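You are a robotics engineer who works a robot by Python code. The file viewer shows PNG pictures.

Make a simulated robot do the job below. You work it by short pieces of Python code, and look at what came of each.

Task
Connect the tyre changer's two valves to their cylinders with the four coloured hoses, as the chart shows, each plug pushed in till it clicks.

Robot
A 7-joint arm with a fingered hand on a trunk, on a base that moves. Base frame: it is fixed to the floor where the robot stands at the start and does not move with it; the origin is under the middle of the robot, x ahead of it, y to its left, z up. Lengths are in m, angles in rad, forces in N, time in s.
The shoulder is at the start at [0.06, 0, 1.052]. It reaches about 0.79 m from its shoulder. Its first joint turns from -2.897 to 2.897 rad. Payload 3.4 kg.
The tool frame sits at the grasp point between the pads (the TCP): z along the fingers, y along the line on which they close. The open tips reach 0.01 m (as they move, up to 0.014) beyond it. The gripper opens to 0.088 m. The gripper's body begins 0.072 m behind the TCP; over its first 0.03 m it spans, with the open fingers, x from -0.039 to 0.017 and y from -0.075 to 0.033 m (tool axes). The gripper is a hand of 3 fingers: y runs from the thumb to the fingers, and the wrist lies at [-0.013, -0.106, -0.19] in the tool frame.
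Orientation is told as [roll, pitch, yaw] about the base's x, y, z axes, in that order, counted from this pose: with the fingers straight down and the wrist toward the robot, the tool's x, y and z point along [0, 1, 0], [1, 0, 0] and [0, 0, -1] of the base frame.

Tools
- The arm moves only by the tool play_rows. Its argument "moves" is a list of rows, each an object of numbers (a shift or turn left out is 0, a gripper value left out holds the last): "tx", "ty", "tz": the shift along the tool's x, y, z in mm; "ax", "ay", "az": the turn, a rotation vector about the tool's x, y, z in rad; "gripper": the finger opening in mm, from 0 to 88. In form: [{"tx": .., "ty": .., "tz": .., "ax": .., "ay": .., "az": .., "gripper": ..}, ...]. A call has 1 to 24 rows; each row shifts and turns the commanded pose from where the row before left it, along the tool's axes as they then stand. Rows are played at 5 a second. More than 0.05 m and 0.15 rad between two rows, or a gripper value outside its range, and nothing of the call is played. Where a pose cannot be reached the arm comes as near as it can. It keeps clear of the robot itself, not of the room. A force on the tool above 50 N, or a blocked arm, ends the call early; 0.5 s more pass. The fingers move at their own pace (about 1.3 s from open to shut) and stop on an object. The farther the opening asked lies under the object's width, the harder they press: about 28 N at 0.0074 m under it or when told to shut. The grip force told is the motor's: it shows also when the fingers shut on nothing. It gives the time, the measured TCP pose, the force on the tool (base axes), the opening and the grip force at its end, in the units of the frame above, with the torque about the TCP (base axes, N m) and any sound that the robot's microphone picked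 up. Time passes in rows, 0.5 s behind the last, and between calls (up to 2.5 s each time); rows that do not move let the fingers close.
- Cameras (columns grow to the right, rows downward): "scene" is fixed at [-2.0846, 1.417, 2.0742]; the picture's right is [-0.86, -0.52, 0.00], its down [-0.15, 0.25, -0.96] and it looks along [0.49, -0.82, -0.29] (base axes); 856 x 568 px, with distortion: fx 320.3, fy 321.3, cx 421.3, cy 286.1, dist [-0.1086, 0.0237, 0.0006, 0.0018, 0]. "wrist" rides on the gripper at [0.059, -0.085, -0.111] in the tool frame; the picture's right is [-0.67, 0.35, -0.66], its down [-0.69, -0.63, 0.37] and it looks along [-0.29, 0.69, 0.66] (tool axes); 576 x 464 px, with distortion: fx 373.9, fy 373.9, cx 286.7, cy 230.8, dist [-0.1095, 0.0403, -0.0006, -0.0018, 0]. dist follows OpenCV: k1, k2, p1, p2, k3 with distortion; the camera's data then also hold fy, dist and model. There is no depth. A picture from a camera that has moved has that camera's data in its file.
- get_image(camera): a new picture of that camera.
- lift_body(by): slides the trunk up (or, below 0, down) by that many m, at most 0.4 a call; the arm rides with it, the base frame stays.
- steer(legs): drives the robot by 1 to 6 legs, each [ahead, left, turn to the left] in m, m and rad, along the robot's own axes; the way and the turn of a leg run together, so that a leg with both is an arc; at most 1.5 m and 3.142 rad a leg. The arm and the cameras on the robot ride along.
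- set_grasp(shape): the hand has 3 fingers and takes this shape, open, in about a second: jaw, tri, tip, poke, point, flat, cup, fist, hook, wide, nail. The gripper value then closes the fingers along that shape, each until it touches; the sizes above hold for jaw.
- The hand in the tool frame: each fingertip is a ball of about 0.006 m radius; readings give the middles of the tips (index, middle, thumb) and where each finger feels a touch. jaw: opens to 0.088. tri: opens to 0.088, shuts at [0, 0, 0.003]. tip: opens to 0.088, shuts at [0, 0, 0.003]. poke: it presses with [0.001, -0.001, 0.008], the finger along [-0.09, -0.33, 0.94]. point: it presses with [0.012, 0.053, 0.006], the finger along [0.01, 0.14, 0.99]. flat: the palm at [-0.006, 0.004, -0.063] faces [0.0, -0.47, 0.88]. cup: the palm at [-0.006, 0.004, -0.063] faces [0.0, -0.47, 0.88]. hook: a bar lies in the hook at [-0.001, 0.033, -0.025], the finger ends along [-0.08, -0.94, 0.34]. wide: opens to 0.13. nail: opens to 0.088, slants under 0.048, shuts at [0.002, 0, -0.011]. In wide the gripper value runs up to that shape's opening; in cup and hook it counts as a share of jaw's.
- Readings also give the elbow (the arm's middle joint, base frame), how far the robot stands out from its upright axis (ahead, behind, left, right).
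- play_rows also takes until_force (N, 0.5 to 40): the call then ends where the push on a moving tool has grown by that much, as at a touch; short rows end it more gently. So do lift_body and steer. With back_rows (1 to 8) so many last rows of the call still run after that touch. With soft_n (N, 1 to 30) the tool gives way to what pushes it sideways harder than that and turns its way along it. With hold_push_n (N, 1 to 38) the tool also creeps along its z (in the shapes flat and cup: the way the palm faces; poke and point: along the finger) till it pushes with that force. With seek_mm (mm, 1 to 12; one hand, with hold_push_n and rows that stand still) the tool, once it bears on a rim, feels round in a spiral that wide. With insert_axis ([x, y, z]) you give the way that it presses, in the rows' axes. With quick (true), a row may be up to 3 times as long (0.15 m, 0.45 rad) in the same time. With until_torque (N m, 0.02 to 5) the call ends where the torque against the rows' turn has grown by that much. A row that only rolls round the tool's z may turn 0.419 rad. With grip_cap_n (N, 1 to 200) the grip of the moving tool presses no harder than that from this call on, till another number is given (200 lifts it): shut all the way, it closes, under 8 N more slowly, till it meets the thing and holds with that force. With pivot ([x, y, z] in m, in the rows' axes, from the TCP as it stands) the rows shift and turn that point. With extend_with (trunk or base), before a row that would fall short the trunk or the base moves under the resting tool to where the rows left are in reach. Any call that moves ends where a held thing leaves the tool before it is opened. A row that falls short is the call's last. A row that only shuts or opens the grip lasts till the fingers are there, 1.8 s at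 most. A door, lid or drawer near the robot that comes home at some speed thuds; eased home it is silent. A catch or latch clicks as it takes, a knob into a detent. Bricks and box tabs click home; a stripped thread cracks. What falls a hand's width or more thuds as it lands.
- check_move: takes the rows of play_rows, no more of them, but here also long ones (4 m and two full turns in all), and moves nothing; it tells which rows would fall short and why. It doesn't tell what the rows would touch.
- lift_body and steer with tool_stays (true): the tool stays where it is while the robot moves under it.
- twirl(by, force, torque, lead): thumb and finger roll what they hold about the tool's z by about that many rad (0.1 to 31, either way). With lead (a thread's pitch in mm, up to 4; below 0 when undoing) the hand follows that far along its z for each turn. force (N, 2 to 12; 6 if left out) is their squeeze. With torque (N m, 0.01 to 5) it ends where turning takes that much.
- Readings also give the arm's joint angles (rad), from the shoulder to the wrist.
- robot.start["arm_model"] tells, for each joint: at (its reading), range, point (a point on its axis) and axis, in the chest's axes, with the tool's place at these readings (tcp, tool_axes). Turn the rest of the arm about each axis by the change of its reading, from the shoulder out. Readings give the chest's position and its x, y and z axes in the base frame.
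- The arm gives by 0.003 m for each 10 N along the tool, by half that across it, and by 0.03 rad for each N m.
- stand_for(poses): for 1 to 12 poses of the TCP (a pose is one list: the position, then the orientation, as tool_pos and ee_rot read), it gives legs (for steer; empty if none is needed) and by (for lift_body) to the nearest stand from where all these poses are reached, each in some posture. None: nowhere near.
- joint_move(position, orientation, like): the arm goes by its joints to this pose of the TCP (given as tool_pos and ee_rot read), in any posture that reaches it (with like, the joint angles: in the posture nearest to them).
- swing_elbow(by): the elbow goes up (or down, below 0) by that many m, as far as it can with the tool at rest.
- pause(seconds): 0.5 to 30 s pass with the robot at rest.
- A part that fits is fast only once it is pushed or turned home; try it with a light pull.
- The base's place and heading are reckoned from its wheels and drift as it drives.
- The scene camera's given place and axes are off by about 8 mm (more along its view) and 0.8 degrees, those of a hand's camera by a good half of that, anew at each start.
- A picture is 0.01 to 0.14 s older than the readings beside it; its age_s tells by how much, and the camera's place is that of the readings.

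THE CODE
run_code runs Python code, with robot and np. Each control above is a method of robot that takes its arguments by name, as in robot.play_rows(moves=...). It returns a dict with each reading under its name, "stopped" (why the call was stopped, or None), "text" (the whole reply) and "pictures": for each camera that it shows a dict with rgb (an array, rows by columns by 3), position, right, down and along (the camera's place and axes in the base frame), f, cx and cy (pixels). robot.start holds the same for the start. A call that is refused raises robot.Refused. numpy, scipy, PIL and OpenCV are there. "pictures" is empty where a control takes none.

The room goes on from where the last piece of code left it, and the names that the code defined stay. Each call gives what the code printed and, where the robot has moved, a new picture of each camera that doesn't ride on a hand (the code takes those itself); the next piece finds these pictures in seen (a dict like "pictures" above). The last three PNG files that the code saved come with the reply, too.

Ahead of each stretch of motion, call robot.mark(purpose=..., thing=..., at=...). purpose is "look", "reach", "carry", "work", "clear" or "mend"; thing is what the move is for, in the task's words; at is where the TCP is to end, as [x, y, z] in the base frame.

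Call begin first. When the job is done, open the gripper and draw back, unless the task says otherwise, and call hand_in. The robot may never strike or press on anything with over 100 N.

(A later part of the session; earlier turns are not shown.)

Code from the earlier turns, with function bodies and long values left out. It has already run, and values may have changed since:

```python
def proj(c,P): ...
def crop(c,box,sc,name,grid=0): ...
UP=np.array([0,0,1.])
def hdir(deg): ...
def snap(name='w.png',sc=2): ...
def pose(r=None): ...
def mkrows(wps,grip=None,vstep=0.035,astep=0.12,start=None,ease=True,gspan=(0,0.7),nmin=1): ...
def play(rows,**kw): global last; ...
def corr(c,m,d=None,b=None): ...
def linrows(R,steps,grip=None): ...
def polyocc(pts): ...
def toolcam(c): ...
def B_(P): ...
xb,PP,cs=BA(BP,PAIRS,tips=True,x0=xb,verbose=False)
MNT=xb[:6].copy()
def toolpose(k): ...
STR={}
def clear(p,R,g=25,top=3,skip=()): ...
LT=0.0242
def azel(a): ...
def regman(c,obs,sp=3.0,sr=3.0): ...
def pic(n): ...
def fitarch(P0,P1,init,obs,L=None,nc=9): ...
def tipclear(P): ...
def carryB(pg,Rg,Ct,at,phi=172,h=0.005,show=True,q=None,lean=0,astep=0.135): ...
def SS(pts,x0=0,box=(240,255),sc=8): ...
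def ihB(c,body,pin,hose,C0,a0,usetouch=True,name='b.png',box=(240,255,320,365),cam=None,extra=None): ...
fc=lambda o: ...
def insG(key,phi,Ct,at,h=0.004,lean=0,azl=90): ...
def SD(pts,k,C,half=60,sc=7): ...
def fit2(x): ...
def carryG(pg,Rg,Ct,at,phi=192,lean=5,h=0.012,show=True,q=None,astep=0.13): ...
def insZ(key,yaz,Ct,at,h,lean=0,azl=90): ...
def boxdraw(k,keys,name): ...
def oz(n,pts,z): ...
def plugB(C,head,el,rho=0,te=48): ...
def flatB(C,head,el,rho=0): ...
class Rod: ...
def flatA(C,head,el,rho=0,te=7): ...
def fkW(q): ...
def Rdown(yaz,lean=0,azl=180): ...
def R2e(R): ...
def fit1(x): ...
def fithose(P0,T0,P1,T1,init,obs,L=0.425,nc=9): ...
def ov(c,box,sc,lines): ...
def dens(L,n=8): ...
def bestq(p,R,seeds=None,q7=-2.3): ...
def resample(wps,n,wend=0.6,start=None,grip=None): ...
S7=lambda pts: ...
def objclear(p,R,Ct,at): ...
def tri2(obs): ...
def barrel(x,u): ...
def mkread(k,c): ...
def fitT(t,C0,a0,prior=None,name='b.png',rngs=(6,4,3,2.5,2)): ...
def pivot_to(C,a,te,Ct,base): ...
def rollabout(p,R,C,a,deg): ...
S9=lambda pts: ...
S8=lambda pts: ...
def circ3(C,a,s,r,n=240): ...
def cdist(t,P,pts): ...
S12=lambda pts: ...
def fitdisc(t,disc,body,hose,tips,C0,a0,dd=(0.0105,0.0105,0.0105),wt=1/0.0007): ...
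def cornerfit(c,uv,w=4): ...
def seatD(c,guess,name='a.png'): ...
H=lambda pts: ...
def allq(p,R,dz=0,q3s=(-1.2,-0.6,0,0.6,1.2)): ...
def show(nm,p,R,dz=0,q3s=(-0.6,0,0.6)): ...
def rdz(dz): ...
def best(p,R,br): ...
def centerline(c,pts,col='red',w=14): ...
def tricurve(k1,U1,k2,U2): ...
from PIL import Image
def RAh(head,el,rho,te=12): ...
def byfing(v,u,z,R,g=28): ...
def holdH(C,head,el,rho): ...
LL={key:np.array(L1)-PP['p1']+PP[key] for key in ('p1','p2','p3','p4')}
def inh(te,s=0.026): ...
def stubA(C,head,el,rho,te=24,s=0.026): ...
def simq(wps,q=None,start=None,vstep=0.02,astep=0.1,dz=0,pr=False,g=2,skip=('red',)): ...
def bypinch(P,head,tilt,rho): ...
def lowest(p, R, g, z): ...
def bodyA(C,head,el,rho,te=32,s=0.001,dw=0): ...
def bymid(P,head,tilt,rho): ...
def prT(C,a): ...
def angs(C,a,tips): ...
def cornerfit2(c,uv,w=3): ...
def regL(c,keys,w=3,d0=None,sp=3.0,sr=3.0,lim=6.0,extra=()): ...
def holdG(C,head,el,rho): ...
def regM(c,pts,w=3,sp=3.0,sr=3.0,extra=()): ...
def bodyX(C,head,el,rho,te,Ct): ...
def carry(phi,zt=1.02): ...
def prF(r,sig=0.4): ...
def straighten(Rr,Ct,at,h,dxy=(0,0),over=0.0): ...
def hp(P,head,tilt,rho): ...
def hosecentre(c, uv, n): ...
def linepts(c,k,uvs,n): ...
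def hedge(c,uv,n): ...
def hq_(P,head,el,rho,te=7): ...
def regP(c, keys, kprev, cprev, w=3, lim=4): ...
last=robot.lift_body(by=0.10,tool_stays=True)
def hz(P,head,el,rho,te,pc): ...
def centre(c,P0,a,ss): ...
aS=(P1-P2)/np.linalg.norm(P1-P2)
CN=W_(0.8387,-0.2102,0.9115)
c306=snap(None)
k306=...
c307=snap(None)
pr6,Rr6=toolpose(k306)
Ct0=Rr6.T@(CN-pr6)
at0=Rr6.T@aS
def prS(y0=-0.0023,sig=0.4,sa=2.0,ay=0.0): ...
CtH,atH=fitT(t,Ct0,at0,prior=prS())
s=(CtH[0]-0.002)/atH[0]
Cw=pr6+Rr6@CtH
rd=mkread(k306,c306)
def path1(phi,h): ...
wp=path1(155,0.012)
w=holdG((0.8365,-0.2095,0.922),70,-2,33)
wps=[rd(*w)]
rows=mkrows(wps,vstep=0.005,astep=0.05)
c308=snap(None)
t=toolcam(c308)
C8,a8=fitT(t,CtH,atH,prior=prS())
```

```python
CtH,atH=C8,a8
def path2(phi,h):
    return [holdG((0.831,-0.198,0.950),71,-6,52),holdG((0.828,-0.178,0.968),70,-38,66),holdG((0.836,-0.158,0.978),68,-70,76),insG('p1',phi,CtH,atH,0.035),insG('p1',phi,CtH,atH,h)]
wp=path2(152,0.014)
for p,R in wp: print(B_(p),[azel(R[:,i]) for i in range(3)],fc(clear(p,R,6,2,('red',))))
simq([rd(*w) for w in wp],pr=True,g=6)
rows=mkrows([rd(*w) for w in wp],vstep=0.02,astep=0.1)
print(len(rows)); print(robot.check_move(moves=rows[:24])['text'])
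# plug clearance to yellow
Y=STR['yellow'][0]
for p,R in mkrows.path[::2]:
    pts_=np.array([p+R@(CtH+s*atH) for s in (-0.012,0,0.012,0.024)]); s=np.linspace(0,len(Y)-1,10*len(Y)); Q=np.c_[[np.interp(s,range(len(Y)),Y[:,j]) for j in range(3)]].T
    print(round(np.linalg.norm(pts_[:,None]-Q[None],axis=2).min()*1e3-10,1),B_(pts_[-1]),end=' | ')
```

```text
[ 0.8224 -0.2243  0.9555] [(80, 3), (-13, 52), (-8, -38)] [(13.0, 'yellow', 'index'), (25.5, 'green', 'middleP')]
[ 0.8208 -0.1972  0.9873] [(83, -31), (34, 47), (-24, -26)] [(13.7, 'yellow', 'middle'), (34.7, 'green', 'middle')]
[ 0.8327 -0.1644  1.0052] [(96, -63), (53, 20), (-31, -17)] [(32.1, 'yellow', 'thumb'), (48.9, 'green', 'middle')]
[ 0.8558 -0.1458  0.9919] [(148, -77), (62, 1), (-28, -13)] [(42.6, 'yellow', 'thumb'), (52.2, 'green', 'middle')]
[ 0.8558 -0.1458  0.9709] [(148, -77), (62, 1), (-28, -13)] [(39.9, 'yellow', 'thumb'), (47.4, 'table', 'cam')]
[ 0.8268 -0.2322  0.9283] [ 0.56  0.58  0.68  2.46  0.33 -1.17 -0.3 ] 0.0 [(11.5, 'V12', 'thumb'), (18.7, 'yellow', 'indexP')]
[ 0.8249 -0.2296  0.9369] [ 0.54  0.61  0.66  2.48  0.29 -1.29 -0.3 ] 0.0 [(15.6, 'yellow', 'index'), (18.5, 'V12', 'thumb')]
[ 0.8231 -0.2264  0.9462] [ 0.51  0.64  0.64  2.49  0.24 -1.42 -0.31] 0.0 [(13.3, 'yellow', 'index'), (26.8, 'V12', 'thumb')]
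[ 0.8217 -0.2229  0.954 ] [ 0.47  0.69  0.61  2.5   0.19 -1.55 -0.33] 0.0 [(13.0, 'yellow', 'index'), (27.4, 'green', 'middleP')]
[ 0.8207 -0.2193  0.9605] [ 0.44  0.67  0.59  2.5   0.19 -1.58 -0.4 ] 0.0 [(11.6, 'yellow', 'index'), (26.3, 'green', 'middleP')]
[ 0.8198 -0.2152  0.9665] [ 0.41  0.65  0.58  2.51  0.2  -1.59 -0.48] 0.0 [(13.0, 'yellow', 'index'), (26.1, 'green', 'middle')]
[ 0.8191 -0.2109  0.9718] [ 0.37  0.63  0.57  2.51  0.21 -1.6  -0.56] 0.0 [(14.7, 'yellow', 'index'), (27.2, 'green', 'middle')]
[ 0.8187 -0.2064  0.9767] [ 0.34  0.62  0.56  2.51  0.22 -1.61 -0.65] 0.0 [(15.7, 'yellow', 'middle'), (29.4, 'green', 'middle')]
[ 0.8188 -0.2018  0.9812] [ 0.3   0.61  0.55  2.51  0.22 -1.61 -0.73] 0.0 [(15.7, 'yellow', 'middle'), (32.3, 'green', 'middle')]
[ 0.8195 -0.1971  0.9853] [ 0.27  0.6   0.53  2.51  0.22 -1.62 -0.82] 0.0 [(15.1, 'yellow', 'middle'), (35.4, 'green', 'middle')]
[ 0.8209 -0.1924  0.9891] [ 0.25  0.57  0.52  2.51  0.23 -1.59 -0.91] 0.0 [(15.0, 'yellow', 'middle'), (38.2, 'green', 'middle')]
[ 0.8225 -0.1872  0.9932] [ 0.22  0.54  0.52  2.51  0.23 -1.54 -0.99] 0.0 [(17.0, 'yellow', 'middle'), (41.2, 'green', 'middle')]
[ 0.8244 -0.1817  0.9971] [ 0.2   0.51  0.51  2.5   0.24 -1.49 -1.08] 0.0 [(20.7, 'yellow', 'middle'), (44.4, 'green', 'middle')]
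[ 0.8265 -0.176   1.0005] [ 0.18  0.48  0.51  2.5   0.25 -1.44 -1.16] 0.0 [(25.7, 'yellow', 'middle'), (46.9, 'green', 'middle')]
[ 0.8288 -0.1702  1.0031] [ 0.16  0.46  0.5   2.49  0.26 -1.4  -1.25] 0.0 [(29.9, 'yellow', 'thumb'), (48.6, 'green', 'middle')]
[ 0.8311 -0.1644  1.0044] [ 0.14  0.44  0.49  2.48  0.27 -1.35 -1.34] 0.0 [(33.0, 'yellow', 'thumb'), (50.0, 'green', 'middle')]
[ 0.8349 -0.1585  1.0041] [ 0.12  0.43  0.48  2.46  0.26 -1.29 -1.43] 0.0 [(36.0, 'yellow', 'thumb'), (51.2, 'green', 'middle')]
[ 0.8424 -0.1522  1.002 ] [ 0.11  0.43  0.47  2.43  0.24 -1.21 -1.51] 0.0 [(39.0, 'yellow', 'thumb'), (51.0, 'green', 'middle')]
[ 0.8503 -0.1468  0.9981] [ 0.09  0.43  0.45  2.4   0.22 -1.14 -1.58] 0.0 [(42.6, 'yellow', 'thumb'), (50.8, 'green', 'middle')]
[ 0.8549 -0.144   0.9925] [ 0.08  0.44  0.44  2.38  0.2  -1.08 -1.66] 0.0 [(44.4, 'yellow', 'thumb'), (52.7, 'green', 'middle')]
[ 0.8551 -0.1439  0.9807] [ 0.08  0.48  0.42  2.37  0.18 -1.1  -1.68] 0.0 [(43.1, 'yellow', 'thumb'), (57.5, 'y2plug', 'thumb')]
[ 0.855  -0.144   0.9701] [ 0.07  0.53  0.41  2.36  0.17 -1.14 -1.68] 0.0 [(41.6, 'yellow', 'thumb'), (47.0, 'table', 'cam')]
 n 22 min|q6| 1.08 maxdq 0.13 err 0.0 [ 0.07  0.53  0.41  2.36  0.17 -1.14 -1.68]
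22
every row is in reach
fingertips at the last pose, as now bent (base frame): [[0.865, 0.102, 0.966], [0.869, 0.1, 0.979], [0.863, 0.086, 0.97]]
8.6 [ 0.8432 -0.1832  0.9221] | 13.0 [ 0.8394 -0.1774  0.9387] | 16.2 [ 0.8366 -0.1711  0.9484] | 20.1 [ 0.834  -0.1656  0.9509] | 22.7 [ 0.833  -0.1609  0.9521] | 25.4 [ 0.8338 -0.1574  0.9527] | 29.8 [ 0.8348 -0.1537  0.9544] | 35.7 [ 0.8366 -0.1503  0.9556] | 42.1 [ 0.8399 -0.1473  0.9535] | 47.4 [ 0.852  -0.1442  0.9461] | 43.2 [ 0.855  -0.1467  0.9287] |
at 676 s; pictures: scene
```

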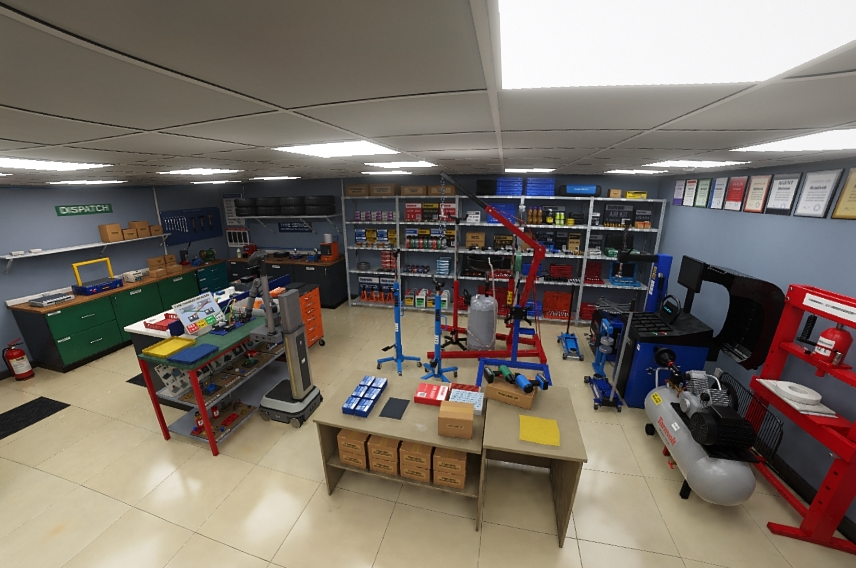

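```python
wp=[holdG((0.829,-0.197,0.950),71,-6,52),holdG((0.826,-0.177,0.976),70,-38,66),holdG((0.834,-0.158,0.992),68,-70,76)]
simq([rd(*w) for w in wp],pr=False,g=6)
rows=mkrows([rd(*w) for w in wp],vstep=0.015,astep=0.09)
print(len(rows),min(clear(p,R,6,1,('red',))[0] for p,R in mkrows.path)); print(robot.check_move(moves=rows[:24])['text'])
robot.mark(purpose='carry',thing='red hose, second plug, to port 1',at=[float(x) for x in rd(*wp[-1])[0]])
play(rows)
c309=snap()
```

```text
n 18 min|q6| 1.11 maxdq 0.13 err 0.0 [ 0.15  0.37  0.53  2.49  0.29 -1.29 -1.38]
19 (np.float64(10.9), 'V12', 'thumb')
every row is in reach
fingertips at the last pose, as now bent (base frame): [[0.847, 0.078, 1.016], [0.85, 0.071, 1.028], [0.843, 0.062, 1.015]]
stopped None
time_s 679.7
tool_pos [0.842, 0.072, 1.0179]
ee_rot [-1.258, -0.351, 1.203]
contact_force [0.2, 0.4, -0.2]
moment [-0.01, 0.0, 0.03]
finger_gap 0.0001
grasp_force 6.7
fingertips [[0.0051, 0.0064, 0.006], [-0.0089, 0.0051, 0.0045], [0.0001, -0.0103, 0.0037]]
joint angles [0.147, 0.367, 0.515, 2.492, 0.29, -1.285, -1.367]
elbow [0.5547, -0.0994, 1.323]
   joints allow a turn about the tool's z of: [4.887, -0.873]
   robot x, y, heading: [0.3829, -0.1507, 0.276]
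   chest position: [0.3788, -0.1463, 1.0944]
at 680 s; pictures: scene, w.png
```

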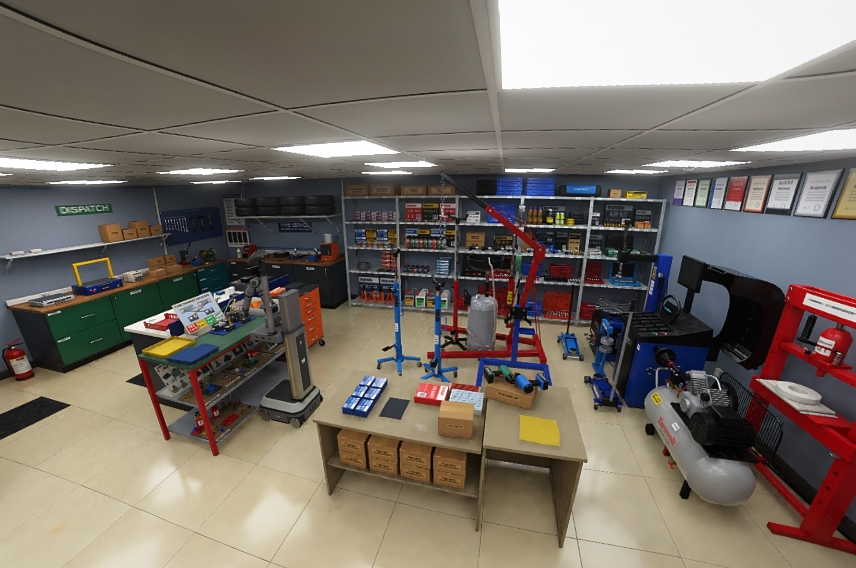

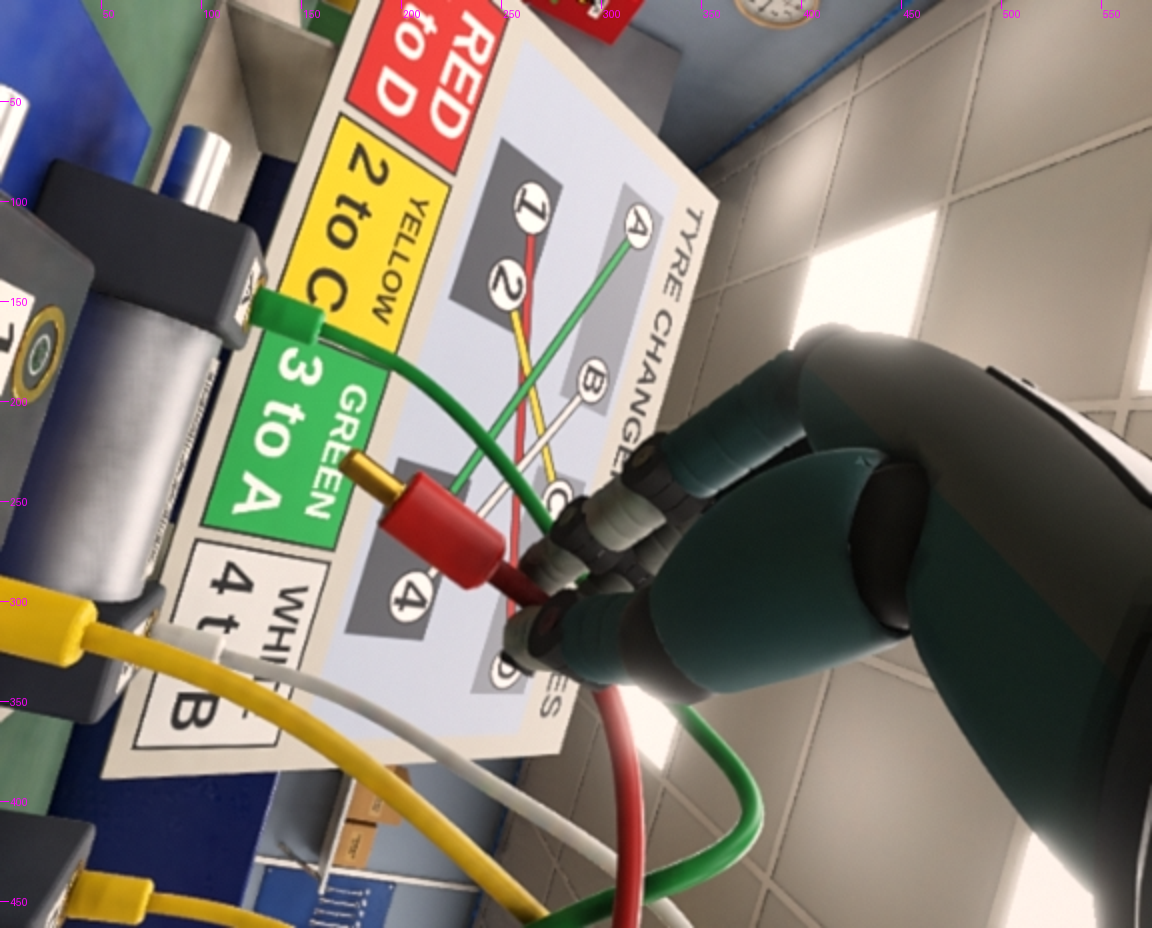

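```python
t=toolcam(c309); t['occ']=polyocc([(252,305),(259,278),(275,262),(330,240),(400,300),(330,360),(250,340)])
C9,a9=fitT(t,CtH,atH,prior=prS())
if np.linalg.norm(C9-CtH)<0.003:
    CtH,atH=C9,a9
    wp=[insG('p1',152,CtH,atH,0.04),insG('p1',152,CtH,atH,0.012)]
    wps=[rd(*w) for w in wp]
    simq(wps,g=6)
    rows=mkrows(wps,vstep=0.012,astep=0.08)
    print(len(rows),min(clear(p,R,6,1,('red',))[0] for p,R in mkrows.path))
    robot.mark(purpose='carry',thing='red hose, second plug, to port 1',at=[float(x) for x in wps[-1][0]])
    play(rows+[{}])
    c310=snap()
```

```text
C [26.8 -2.1  7.6] a [0.983 0.008 0.184] te 10.6 err 0.317
 n 8 min|q6| 1.1 maxdq 0.07 err 0.0 [ 0.07  0.55  0.42  2.36  0.17 -1.18 -1.73]
10 (np.float64(36.4), 'yellow', 'thumb')
stopped None
time_s 682.3
tool_pos [0.8605, 0.0967, 0.9693]
ee_rot [-1.383, 0.014, 1.366]
contact_force [0.4, -0.8, -0.1]
moment [0.03, 0.0, -0.01]
finger_gap 0.0001
grasp_force 7.0
fingertips [[0.0051, 0.0064, 0.006], [-0.0089, 0.0051, 0.0045], [0.0006, -0.0102, 0.0041]]
joint angles [0.089, 0.55, 0.438, 2.356, 0.166, -1.168, -1.735]
elbow [0.5923, -0.0848, 1.2995]
   joints allow a turn about the tool's z of: [1.047, -0.873]
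   robot x, y, heading: [0.3829, -0.1507, 0.276]
   chest position: [0.3789, -0.1463, 1.0946]
at 682 s; pictures: scene, b.png, w.png
```

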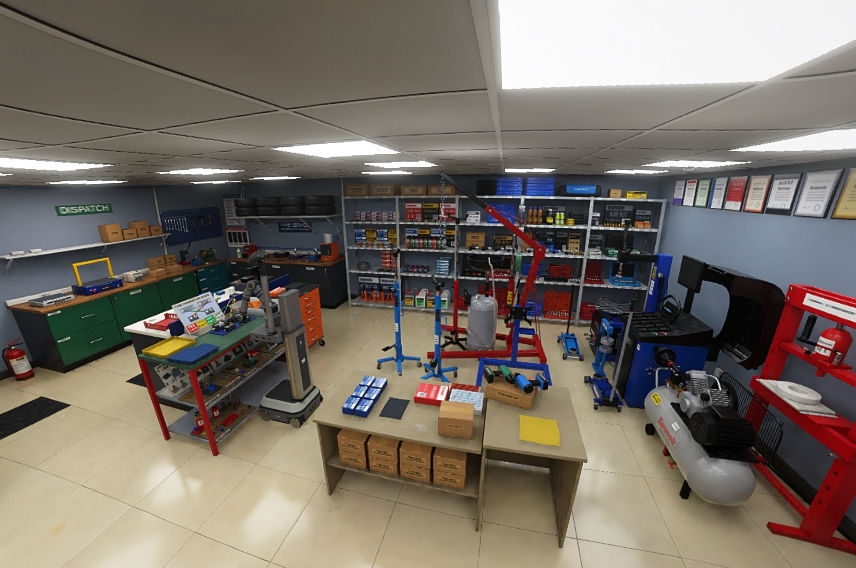

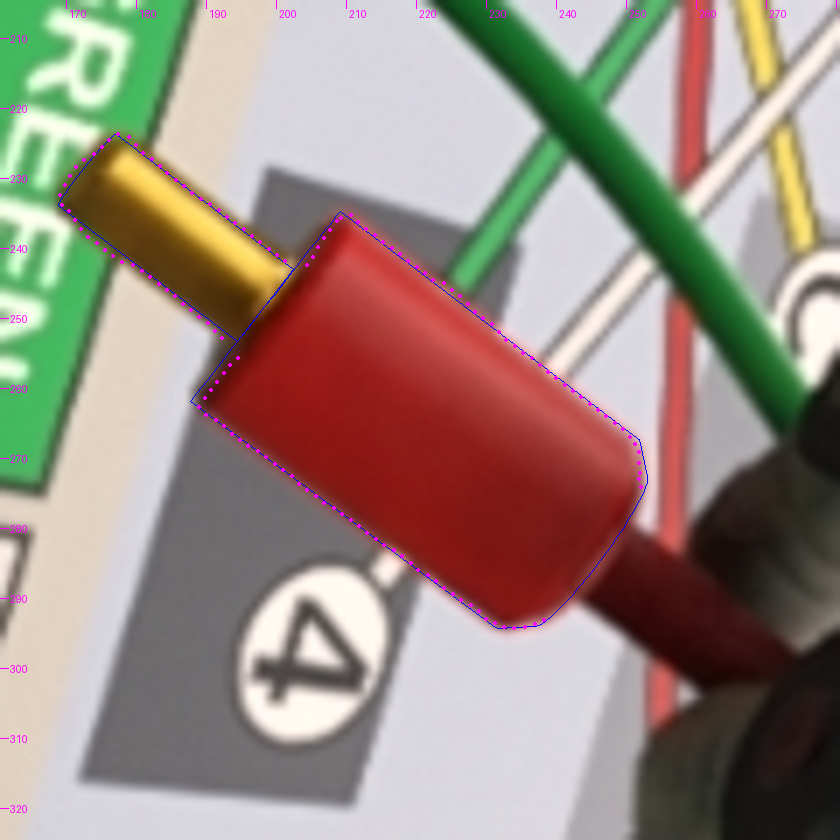

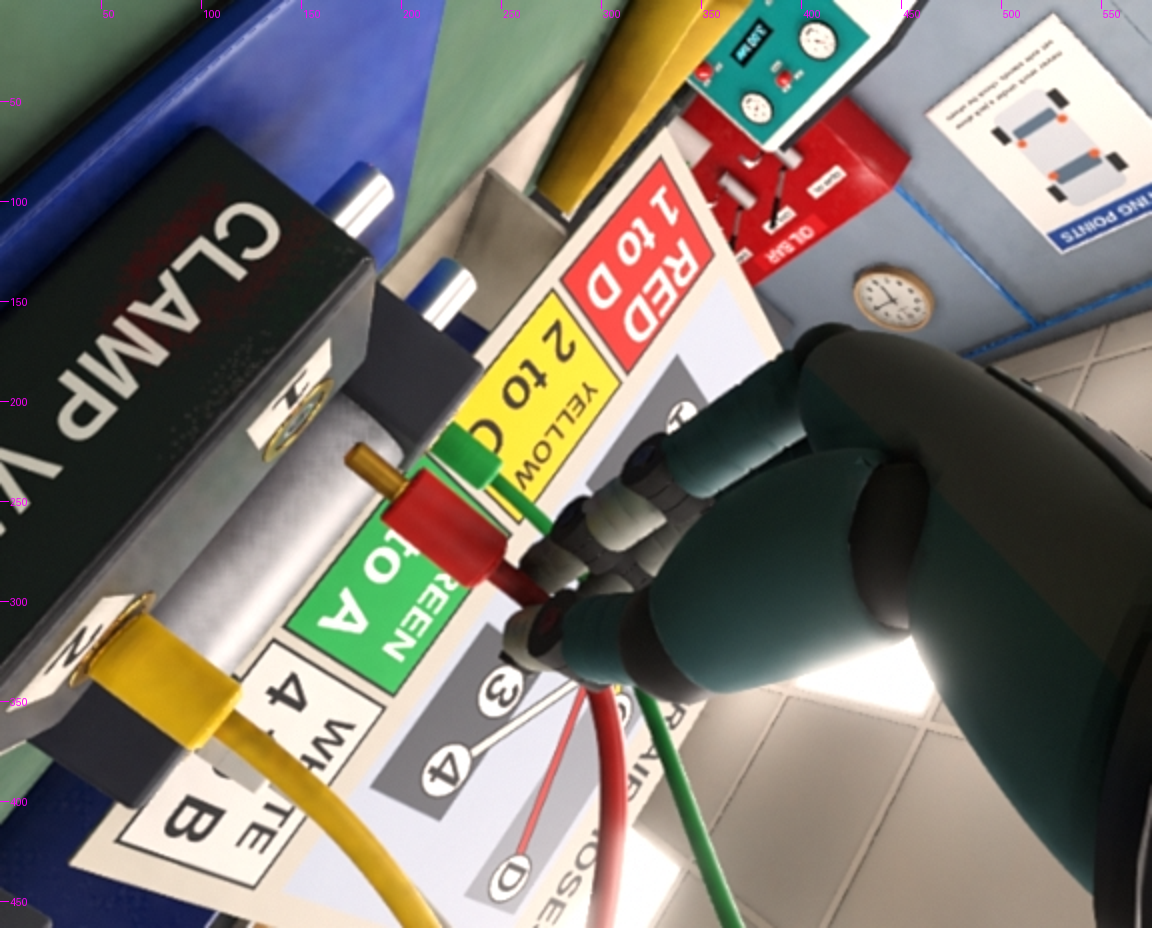

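```python
kk=corr(c310,MNT)
im1=ov(kk,(110,155,210,255),8,[(LL['p1'],'red'),([PP['p1']],'cyan')])
im2=ov(kk,(0,280,100,380),8,[(LL['p2'],'red'),([PP['p2']],'cyan')])
im=Image.new('RGB',(1600,800)); im.paste(im1,(0,0)); im.paste(im2,(800,0)); im.save('a.png')
print(proj(kk,np.array(LL['p1']))*2,proj(kk,np.array(LL['p2']))*2)
t=toolcam(c310); t['occ']=polyocc([(252,305),(259,278),(275,262),(330,240),(400,300),(330,360),(250,340)])
C10,a10=fitT(t,CtH,atH,prior=prS())
```

```text
[[315.7077155  341.17695615]
 [319.35832161 369.88057563]
 [245.68805504 454.1430457 ]
 [231.13222014 436.17335327]] [[ 86.01428946 604.41609724]
 [122.07184021 599.4363515 ]
 [ 36.6837679  700.32157931]
 [-15.12956064 721.89936267]]
C [26.9 -1.3  7.5] a [0.989 0.034 0.147] te 8.4 err 0.252
at 682 s; pictures: a.png, b.png
```

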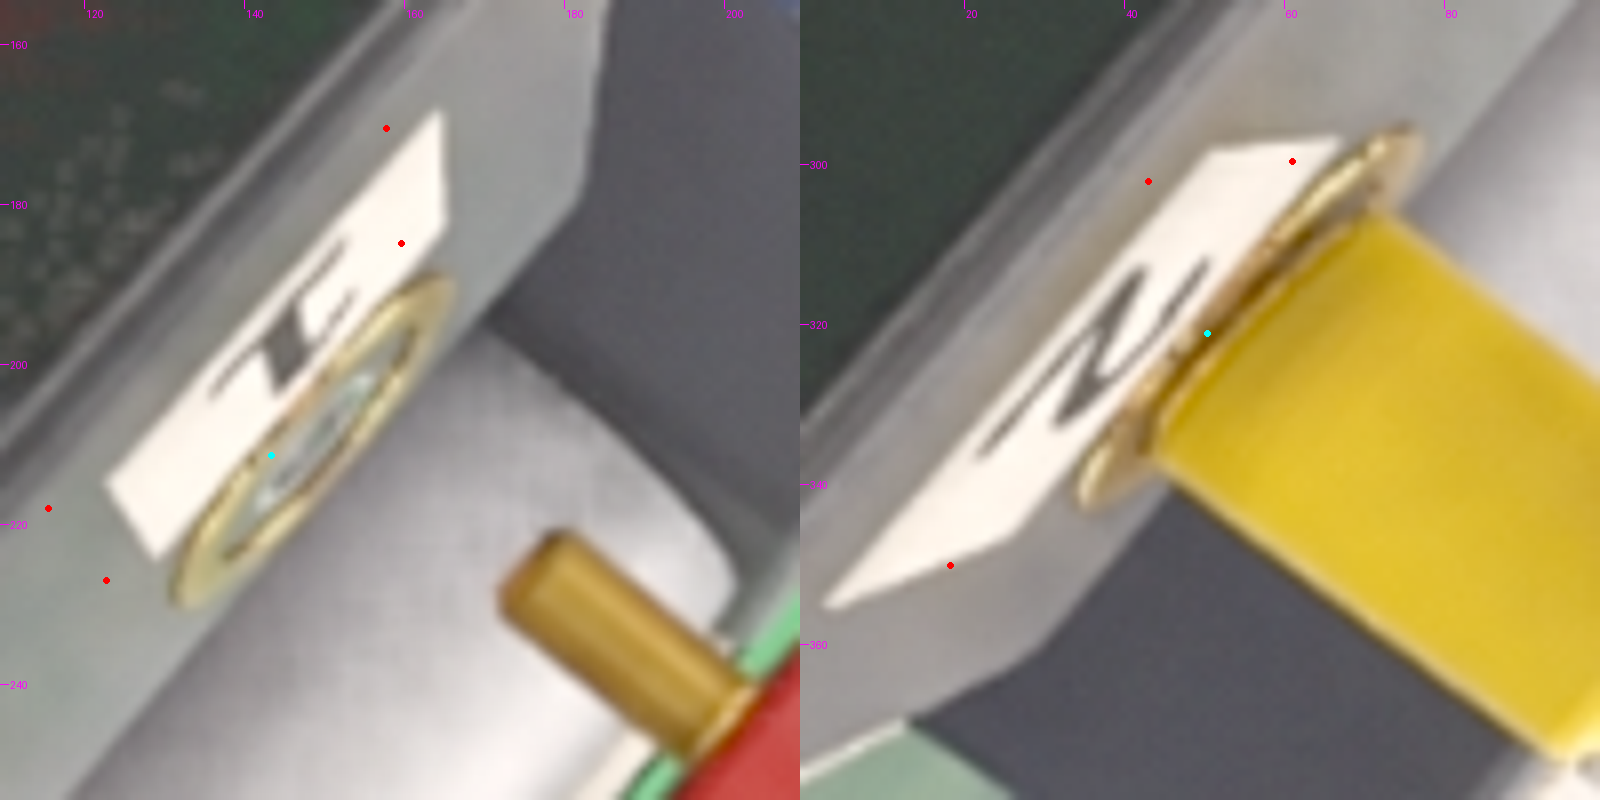

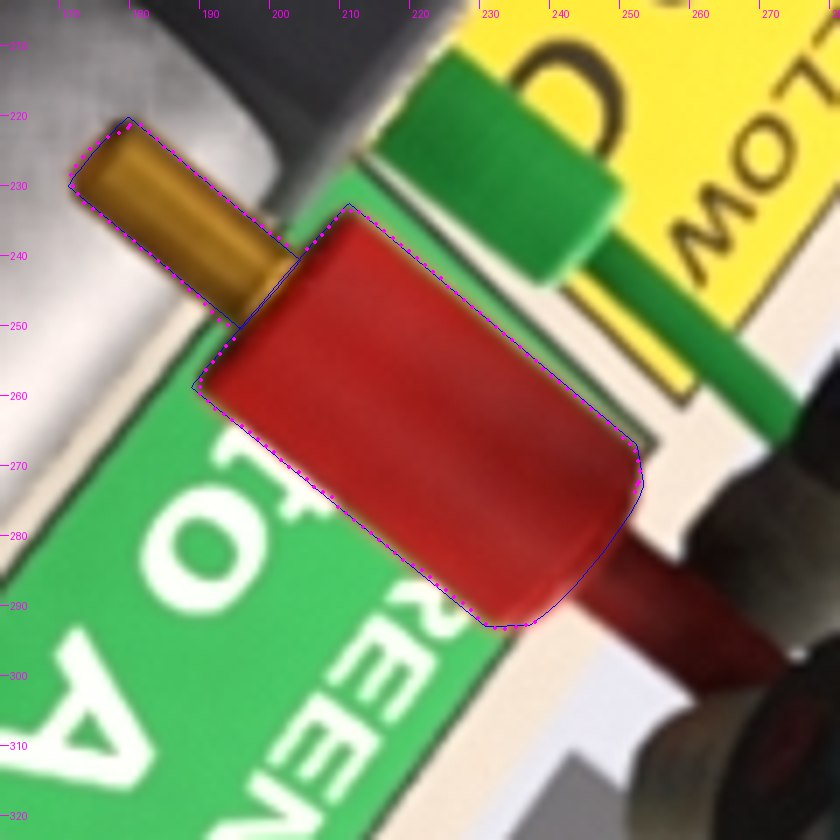

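```python
u1=SS([(441,105),(447,233),(155,563),(103,486)],0,(110,155),8)
u2=SS([(1209,152),(1345,136),(1008,540),(818,609)],800,(0,280),8)
obs=[(LL['p1'][i],u1[i],0.6) for i in range(4)]+[(LL['p2'][i],u2[i],0.6) for i in range(4)]
k310=regman(c310,obs,3,5)
pr_,Rr_=toolpose(k310)
def rep(Ct,at):
    tip=pr_+Rr_@(Ct+LT*at); a=Rr_@at
    print('tip-hole (v,u,z) mm',(B_(tip-PP['p1'])*1e3).round(1),'axis',azel(a), 'axis foot',(B_(tip+a*((PP['p1'][2]-tip[2])/a[2])-PP['p1'])*1e3).round(1))
rep(C10,a10); rep(C9,a9)
for sa,sig in ((1,0.3),(4,0.6),(10,3)):
    Cx,ax=fitT(t,C10,a10,prior=prS(sig=sig,sa=sa),name=None); rep(Cx,ax)
print('view dir',azel(PP['p1']-k310['position']) ,B_(PP['p1']-k310['position']))
tip=pr_+Rr_@(C10+LT*a10)
ring=[PP['p1']+0.0032*hdir(x) for x in range(0,360,30)]+[PP['p1']+0.0095*hdir(x) for x in range(0,360,20)]
ov(k310,(110,155,230,275),8,[(ring,'red'),([PP['p1']],'cyan'),([tip+s*(Rr_@a10) for s in np.arange(0,0.016,0.002)],'blue')]).save('a.png')
```

```text
d [ 0.1 -2.3 -0.6 -1.2  2.   1.9] res [-0.6  1.3 -0.1 -1.   0.1 -0.4  0.4 -0.   0.6 -0.3  0.3  0.1  0.2 -0.9 -0.8  1.1] tool-read [ 0.7 -1.1 -0.7]
tip-hole (v,u,z) mm [-0.8  1.4 11.9] axis (128, -87) axis foot [-1.2  1.8  0. ]
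tip-hole (v,u,z) mm [-0.5 -0.3 12. ] axis (-159, -90) axis foot [-0.6 -0.3  0. ]
C [26.9 -1.7  7. ] a [0.992 0.018 0.123] te 7.1 err 0.269
tip-hole (v,u,z) mm [-2.1  1.2 12.1] axis (150, -86) axis foot [-2.8  1.6  0. ]
C [26.9 -1.2  7.6] a [0.987 0.041 0.156] te 9.0 err 0.24
tip-hole (v,u,z) mm [-0.4  1.5 11.9] axis (114, -88) axis foot [-0.6  1.9  0. ]
C [26.9 -1.2  7.7] a [0.986 0.043 0.158] te 9.1 err 0.231
tip-hole (v,u,z) mm [-0.2  1.5 11.9] axis (110, -88) axis foot [-0.4  2.   0. ]
view dir (7, -1) [ 0.1512  0.0192 -0.0258]
at 682 s; pictures: a.png
```

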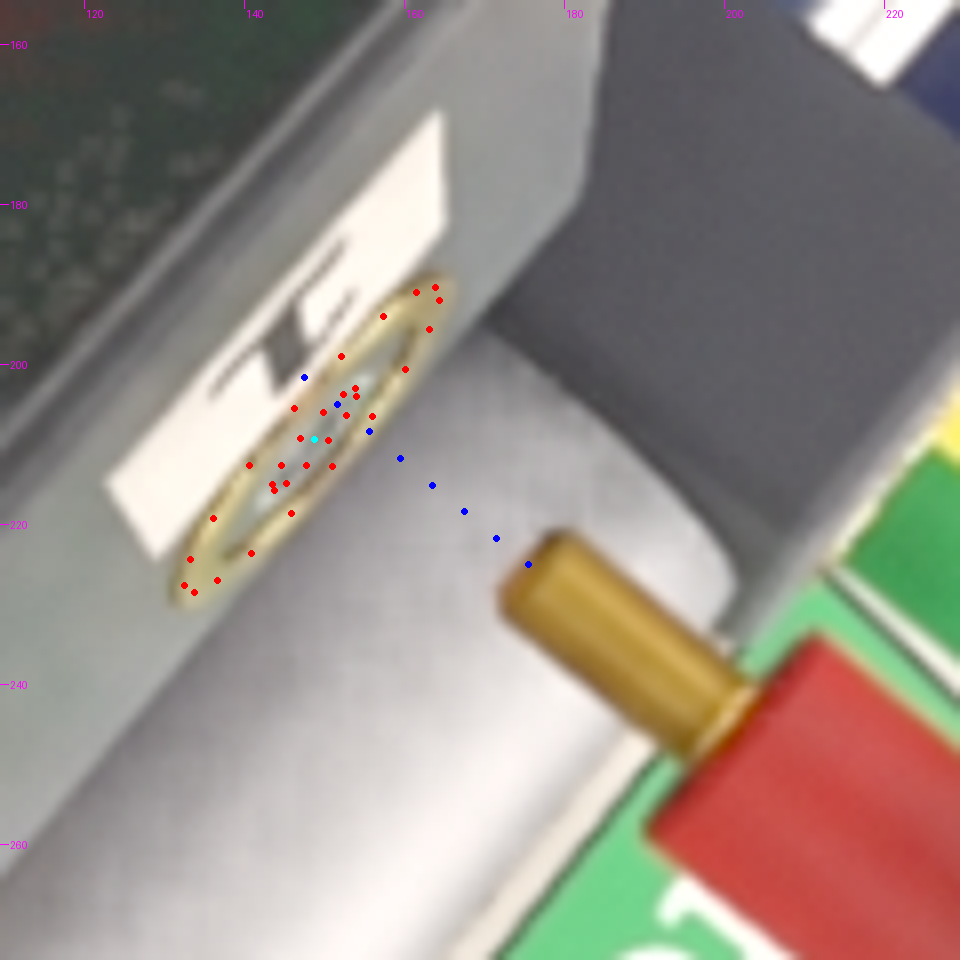

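```python
Cx,ax=fitT(t,C10,a10,prior=prS(sig=0.5,sa=3),name=None); CtH,atH=Cx,ax
rd=mkread(k310,c310)
w=straighten(Rr_,CtH,atH,0.003)
rows=mkrows([rd(*w)],vstep=0.004,astep=0.03,ease=False)
print(len(rows))
robot.mark(purpose='work',thing='red hose, second plug, into port 1',at=[float(x) for x in rd(*w)[0]])
play(rows+[{}])
c311=snap(None)
def autoreg(c,kref,cref,keys=(('p1',0),('p1',1),('p1',2),('p1',3),('p2',0),('p2',1),('p2',2),('p2',3)),d0=None):
    # predict with the previous registration, refine by patch matching
    pr0,Rr0=toolpose(kref); p0,R0=pose(cref['r']); p1,R1=pose(c['r'])
    pn=pr0+Rr0@(R0.T@(p1-p0)); Rn=Rr0@R0.T@R1; t=toolcam(c)
    k=dict(c); k.update(position=pn+Rn@t['position'],right=Rn@t['right'],down=Rn@t['down'],along=Rn@t['along'])
    return k
kp=autoreg(c311,k310,c310)
im1=ov(kp,(120,160,220,260),8,[(LL['p1'],'red'),([PP['p1']],'cyan')])
im2=ov(kp,(0,290,100,390),8,[(LL['p2'],'red'),([PP['p2']],'cyan')])
im=Image.new('RGB',(1600,800)); im.paste(im1,(0,0)); im.paste(im2,(800,0)); im.save('a.png')
t=toolcam(c311); t['occ']=polyocc([(252,305),(259,278),(275,262),(330,240),(400,300),(330,360),(250,340)])
C11,a11=fitT(t,CtH,atH,prior=prS(sig=0.5,sa=3))
```

```text
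C [26.9 -1.2  7.6] a [0.987 0.039 0.153] te 8.8 err 0.246
3
stopped None
time_s 683.4
tool_pos [0.859, 0.098, 0.9591]
ee_rot [-1.423, 0.041, 1.365]
contact_force [0.2, 0.4, -0.2]
moment [0.04, 0.03, 0.02]
finger_gap 0.0001
grasp_force 7.6
fingertips [[0.0051, 0.0064, 0.006], [-0.0089, 0.0051, 0.0045], [0.0006, -0.0102, 0.0041]]
joint angles [0.061, 0.609, 0.414, 2.34, 0.161, -1.23, -1.78]
elbow [0.6037, -0.0792, 1.2915]
   joints allow a turn about the tool's z of: [6.283, -0.873]
   robot x, y, heading: [0.3829, -0.1507, 0.276]
   chest position: [0.379, -0.1463, 1.0946]
C [26.7 -1.3  7.6] a [0.988 0.037 0.151] te 8.7 err 0.228
at 683 s; pictures: scene, a.png, b.png
```

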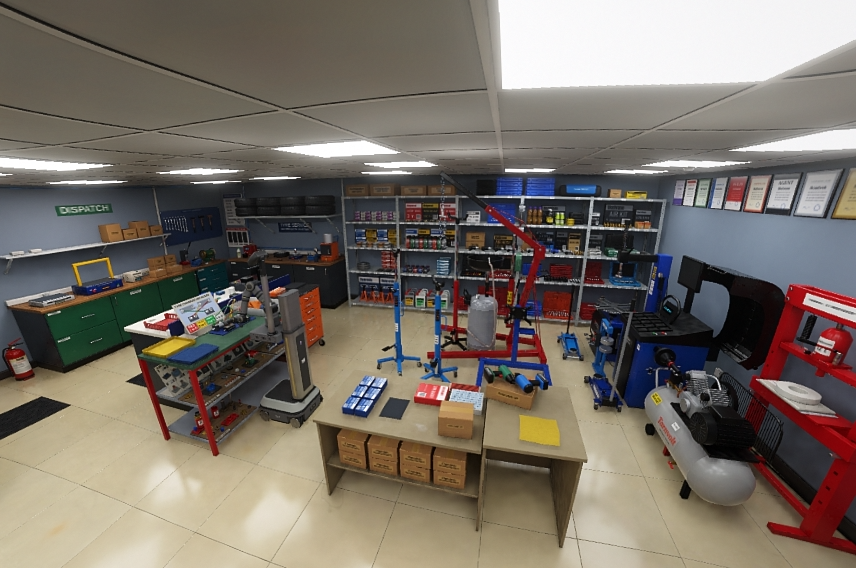

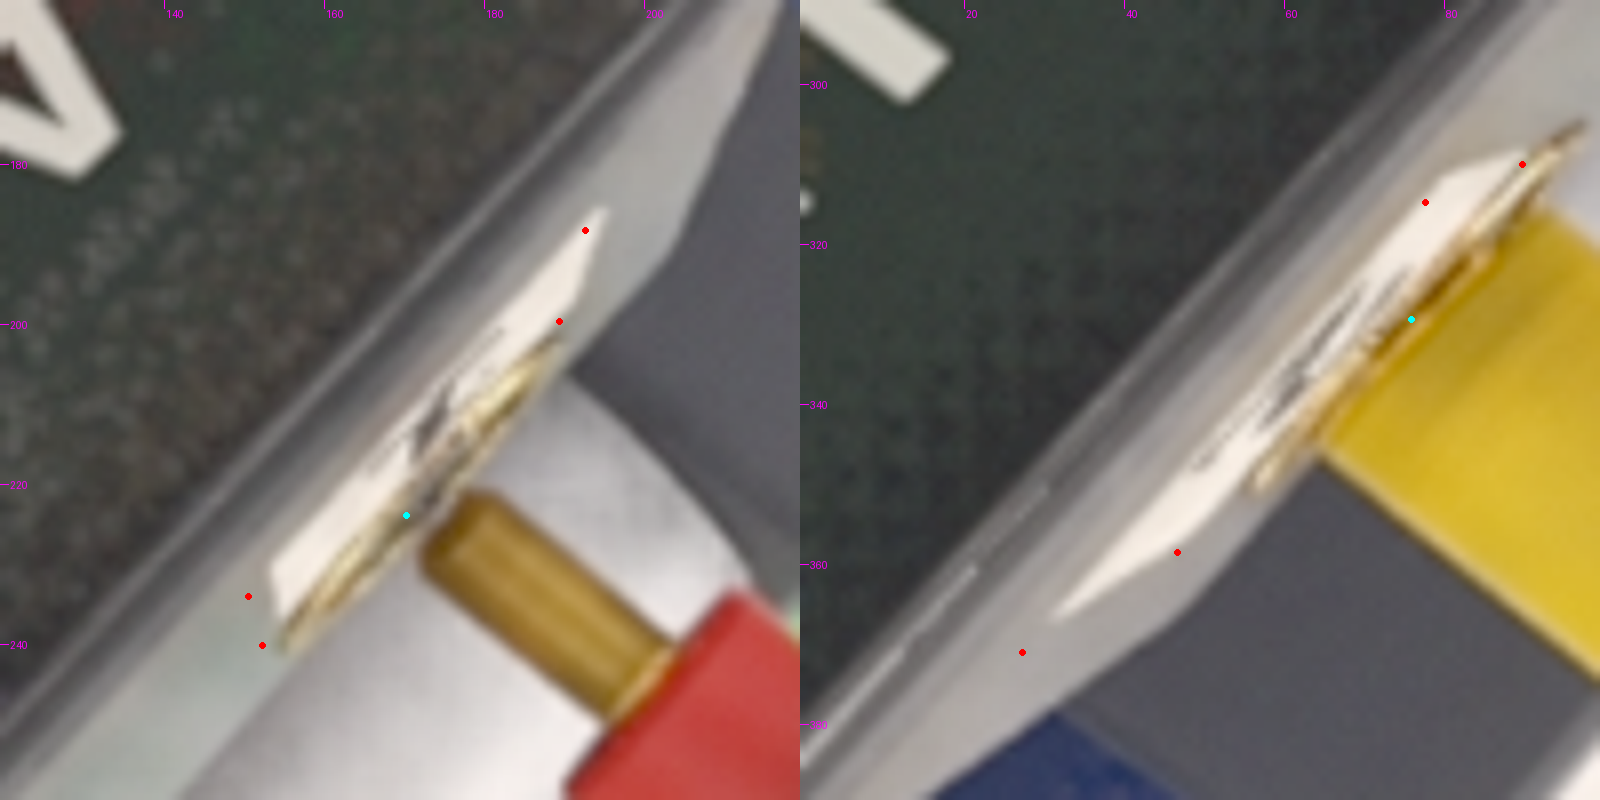

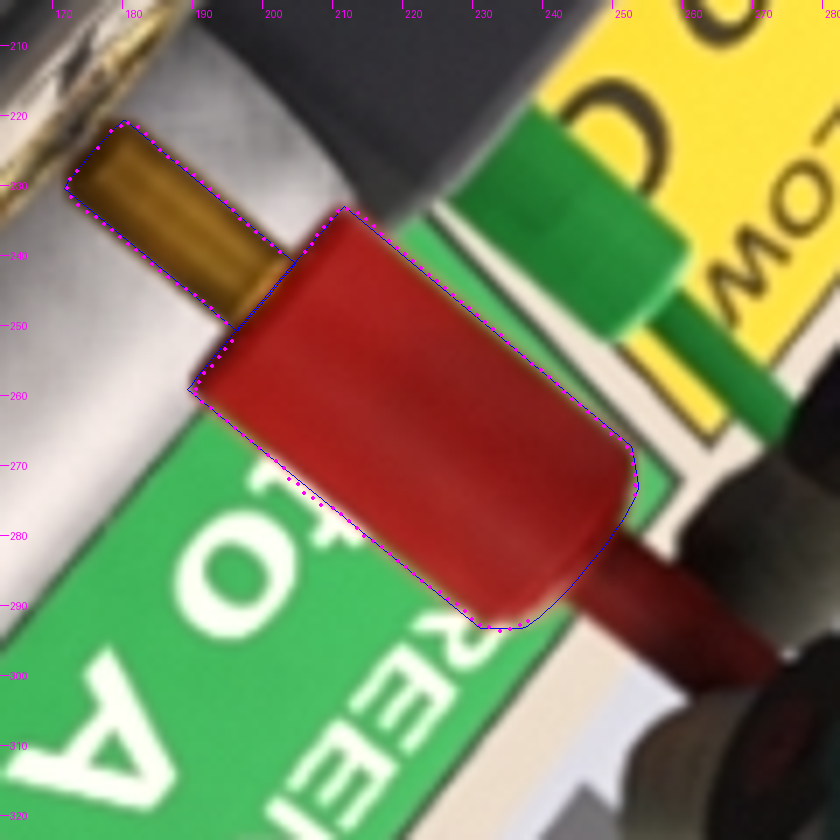

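```python
u1=SS([(610,202),(574,298),(282,622),(268,568)],0,(120,160),8)
u2=SS([(1446,172),(1535,146),(1203,535),(1047,624)],800,(0,290),8)
obs=[(LL['p1'][i],u1[i],s) for i,s in zip(range(4),(0.8,1.5,1.5,0.7))]+[(LL['p2'][i],u2[i],s) for i,s in zip(range(4),(0.8,1.5,1.5,1.0))]
obs.append((PP['p1']+0.0003*UP,SS([(424,497)],0,(120,160),8)[0],0.8))
k311=regman(c311,obs,3,5)
pr_,Rr_=toolpose(k311); rep(C11,a11)
pr_,Rr_=toolpose(kp); rep(C11,a11)
pr_,Rr_=toolpose(k311)
print(fc(clear(pr_-0.016*UP,Rr_,6,3,('red',))))
```

```text
d [ 0.3 -3.1 -0.9 -0.2  0.8  0.5] res [-0.7  0.2  0.2 -0.1 -0.2 -0.1  0.2  0.1  0.2  0.5  0.5 -0.5 -0.5 -0.6 -0.2  0.2  0.4 -0.3] tool-read [ 1.1 -2.5 -0.5]
tip-hole (v,u,z) mm [ 0.1 -0.4  2.3] axis (-50, -90) axis foot [ 0.1 -0.4  0. ]
tip-hole (v,u,z) mm [-0.5  0.9  2.1] axis (-102, -90) axis foot [-0.5  0.9  0. ]
[(14.4, 'table', 'cam'), (25.9, 'V12', 'index'), (34.7, 'y2plug', 'thumb')]
at 683 s; pictures: none, as the robot has not moved
```

```python
Rn=pose()[1]
z0_=pose()[0][2]
play(linrows(Rn,[(0,0,-0.0015)]*5),until_force=4)
print('down',(z0_-pose()[0][2])*1e3)
c312=snap(None); crop(c312,(120,160,340,360),5,'w.png',20)
```

```text
stopped None
time_s 684.7
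tool_pos [0.8611, 0.0979, 0.9534]
ee_rot [-1.423, 0.041, 1.365]
contact_force [-0.2, -0.5, 2.1]
moment [0.03, 0.0, 0.03]
finger_gap 0.0001
grasp_force 7.1
fingertips [[0.0051, 0.0064, 0.006], [-0.0089, 0.0051, 0.0045], [-0.0005, -0.0113, 0.0034]]
joint angles [0.058, 0.635, 0.405, 2.33, 0.15, -1.244, -1.78]
elbow [0.6092, -0.0819, 1.2874]
   joints allow a turn about the tool's z of: [6.283, -0.873]
   robot x, y, heading: [0.3829, -0.1507, 0.276]
   chest position: [0.3788, -0.1464, 1.0947]
down 5.699999999999927
at 685 s; pictures: scene, w.png
```

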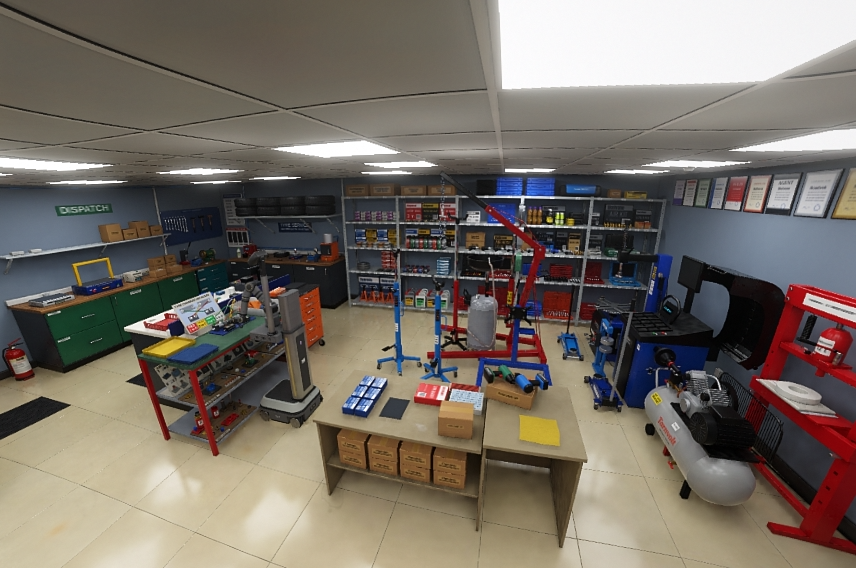

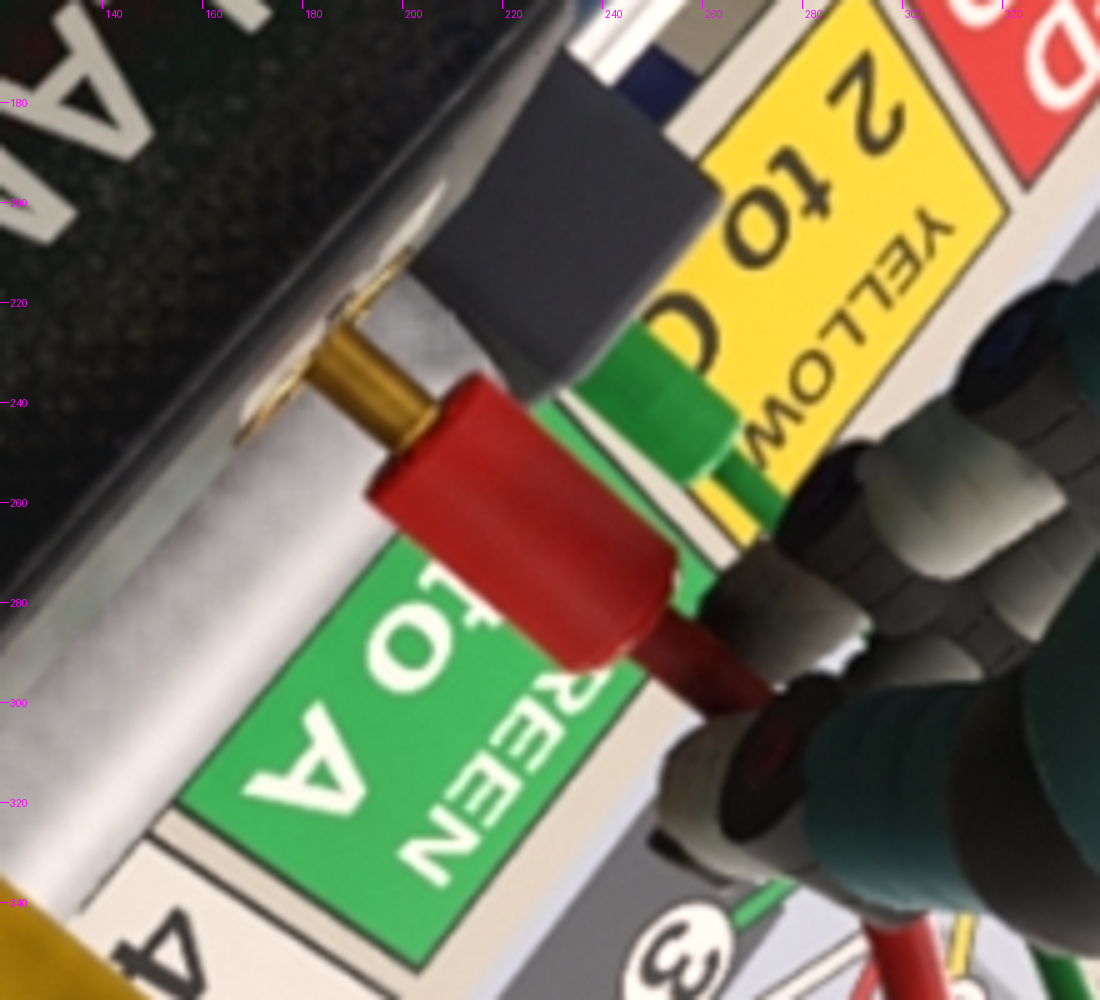

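```python
Rn=pose()[1]
z0_=pose()[0][2]
play(linrows(Rn,[(-0.0002,0,-0.0015)]*5),until_force=16)
print('down',(z0_-pose()[0][2])*1e3)
c313=snap(None); crop(c313,(120,160,340,360),5,'w.png',20)
```

```text
stopped None
time_s 686.1
tool_pos [0.8588, 0.0971, 0.9471]
ee_rot [-1.426, 0.038, 1.366]
contact_force [0.5, 0.0, 6.6]
moment [0.02, 0.02, -0.02]
finger_gap 0.0001
grasp_force 6.8
fingertips [[0.0051, 0.0064, 0.006], [-0.0089, 0.0051, 0.0045], [-0.0005, -0.0113, 0.0034]]
joint angles [0.051, 0.66, 0.398, 2.327, 0.143, -1.269, -1.782]
elbow [0.6133, -0.0765, 1.2797]
   joints allow a turn about the tool's z of: [0.873, -0.873]
   robot x, y, heading: [0.3829, -0.1507, 0.276]
   chest position: [0.3785, -0.1465, 1.0947]
down 6.299999999999972
at 686 s; pictures: scene, w.png
```

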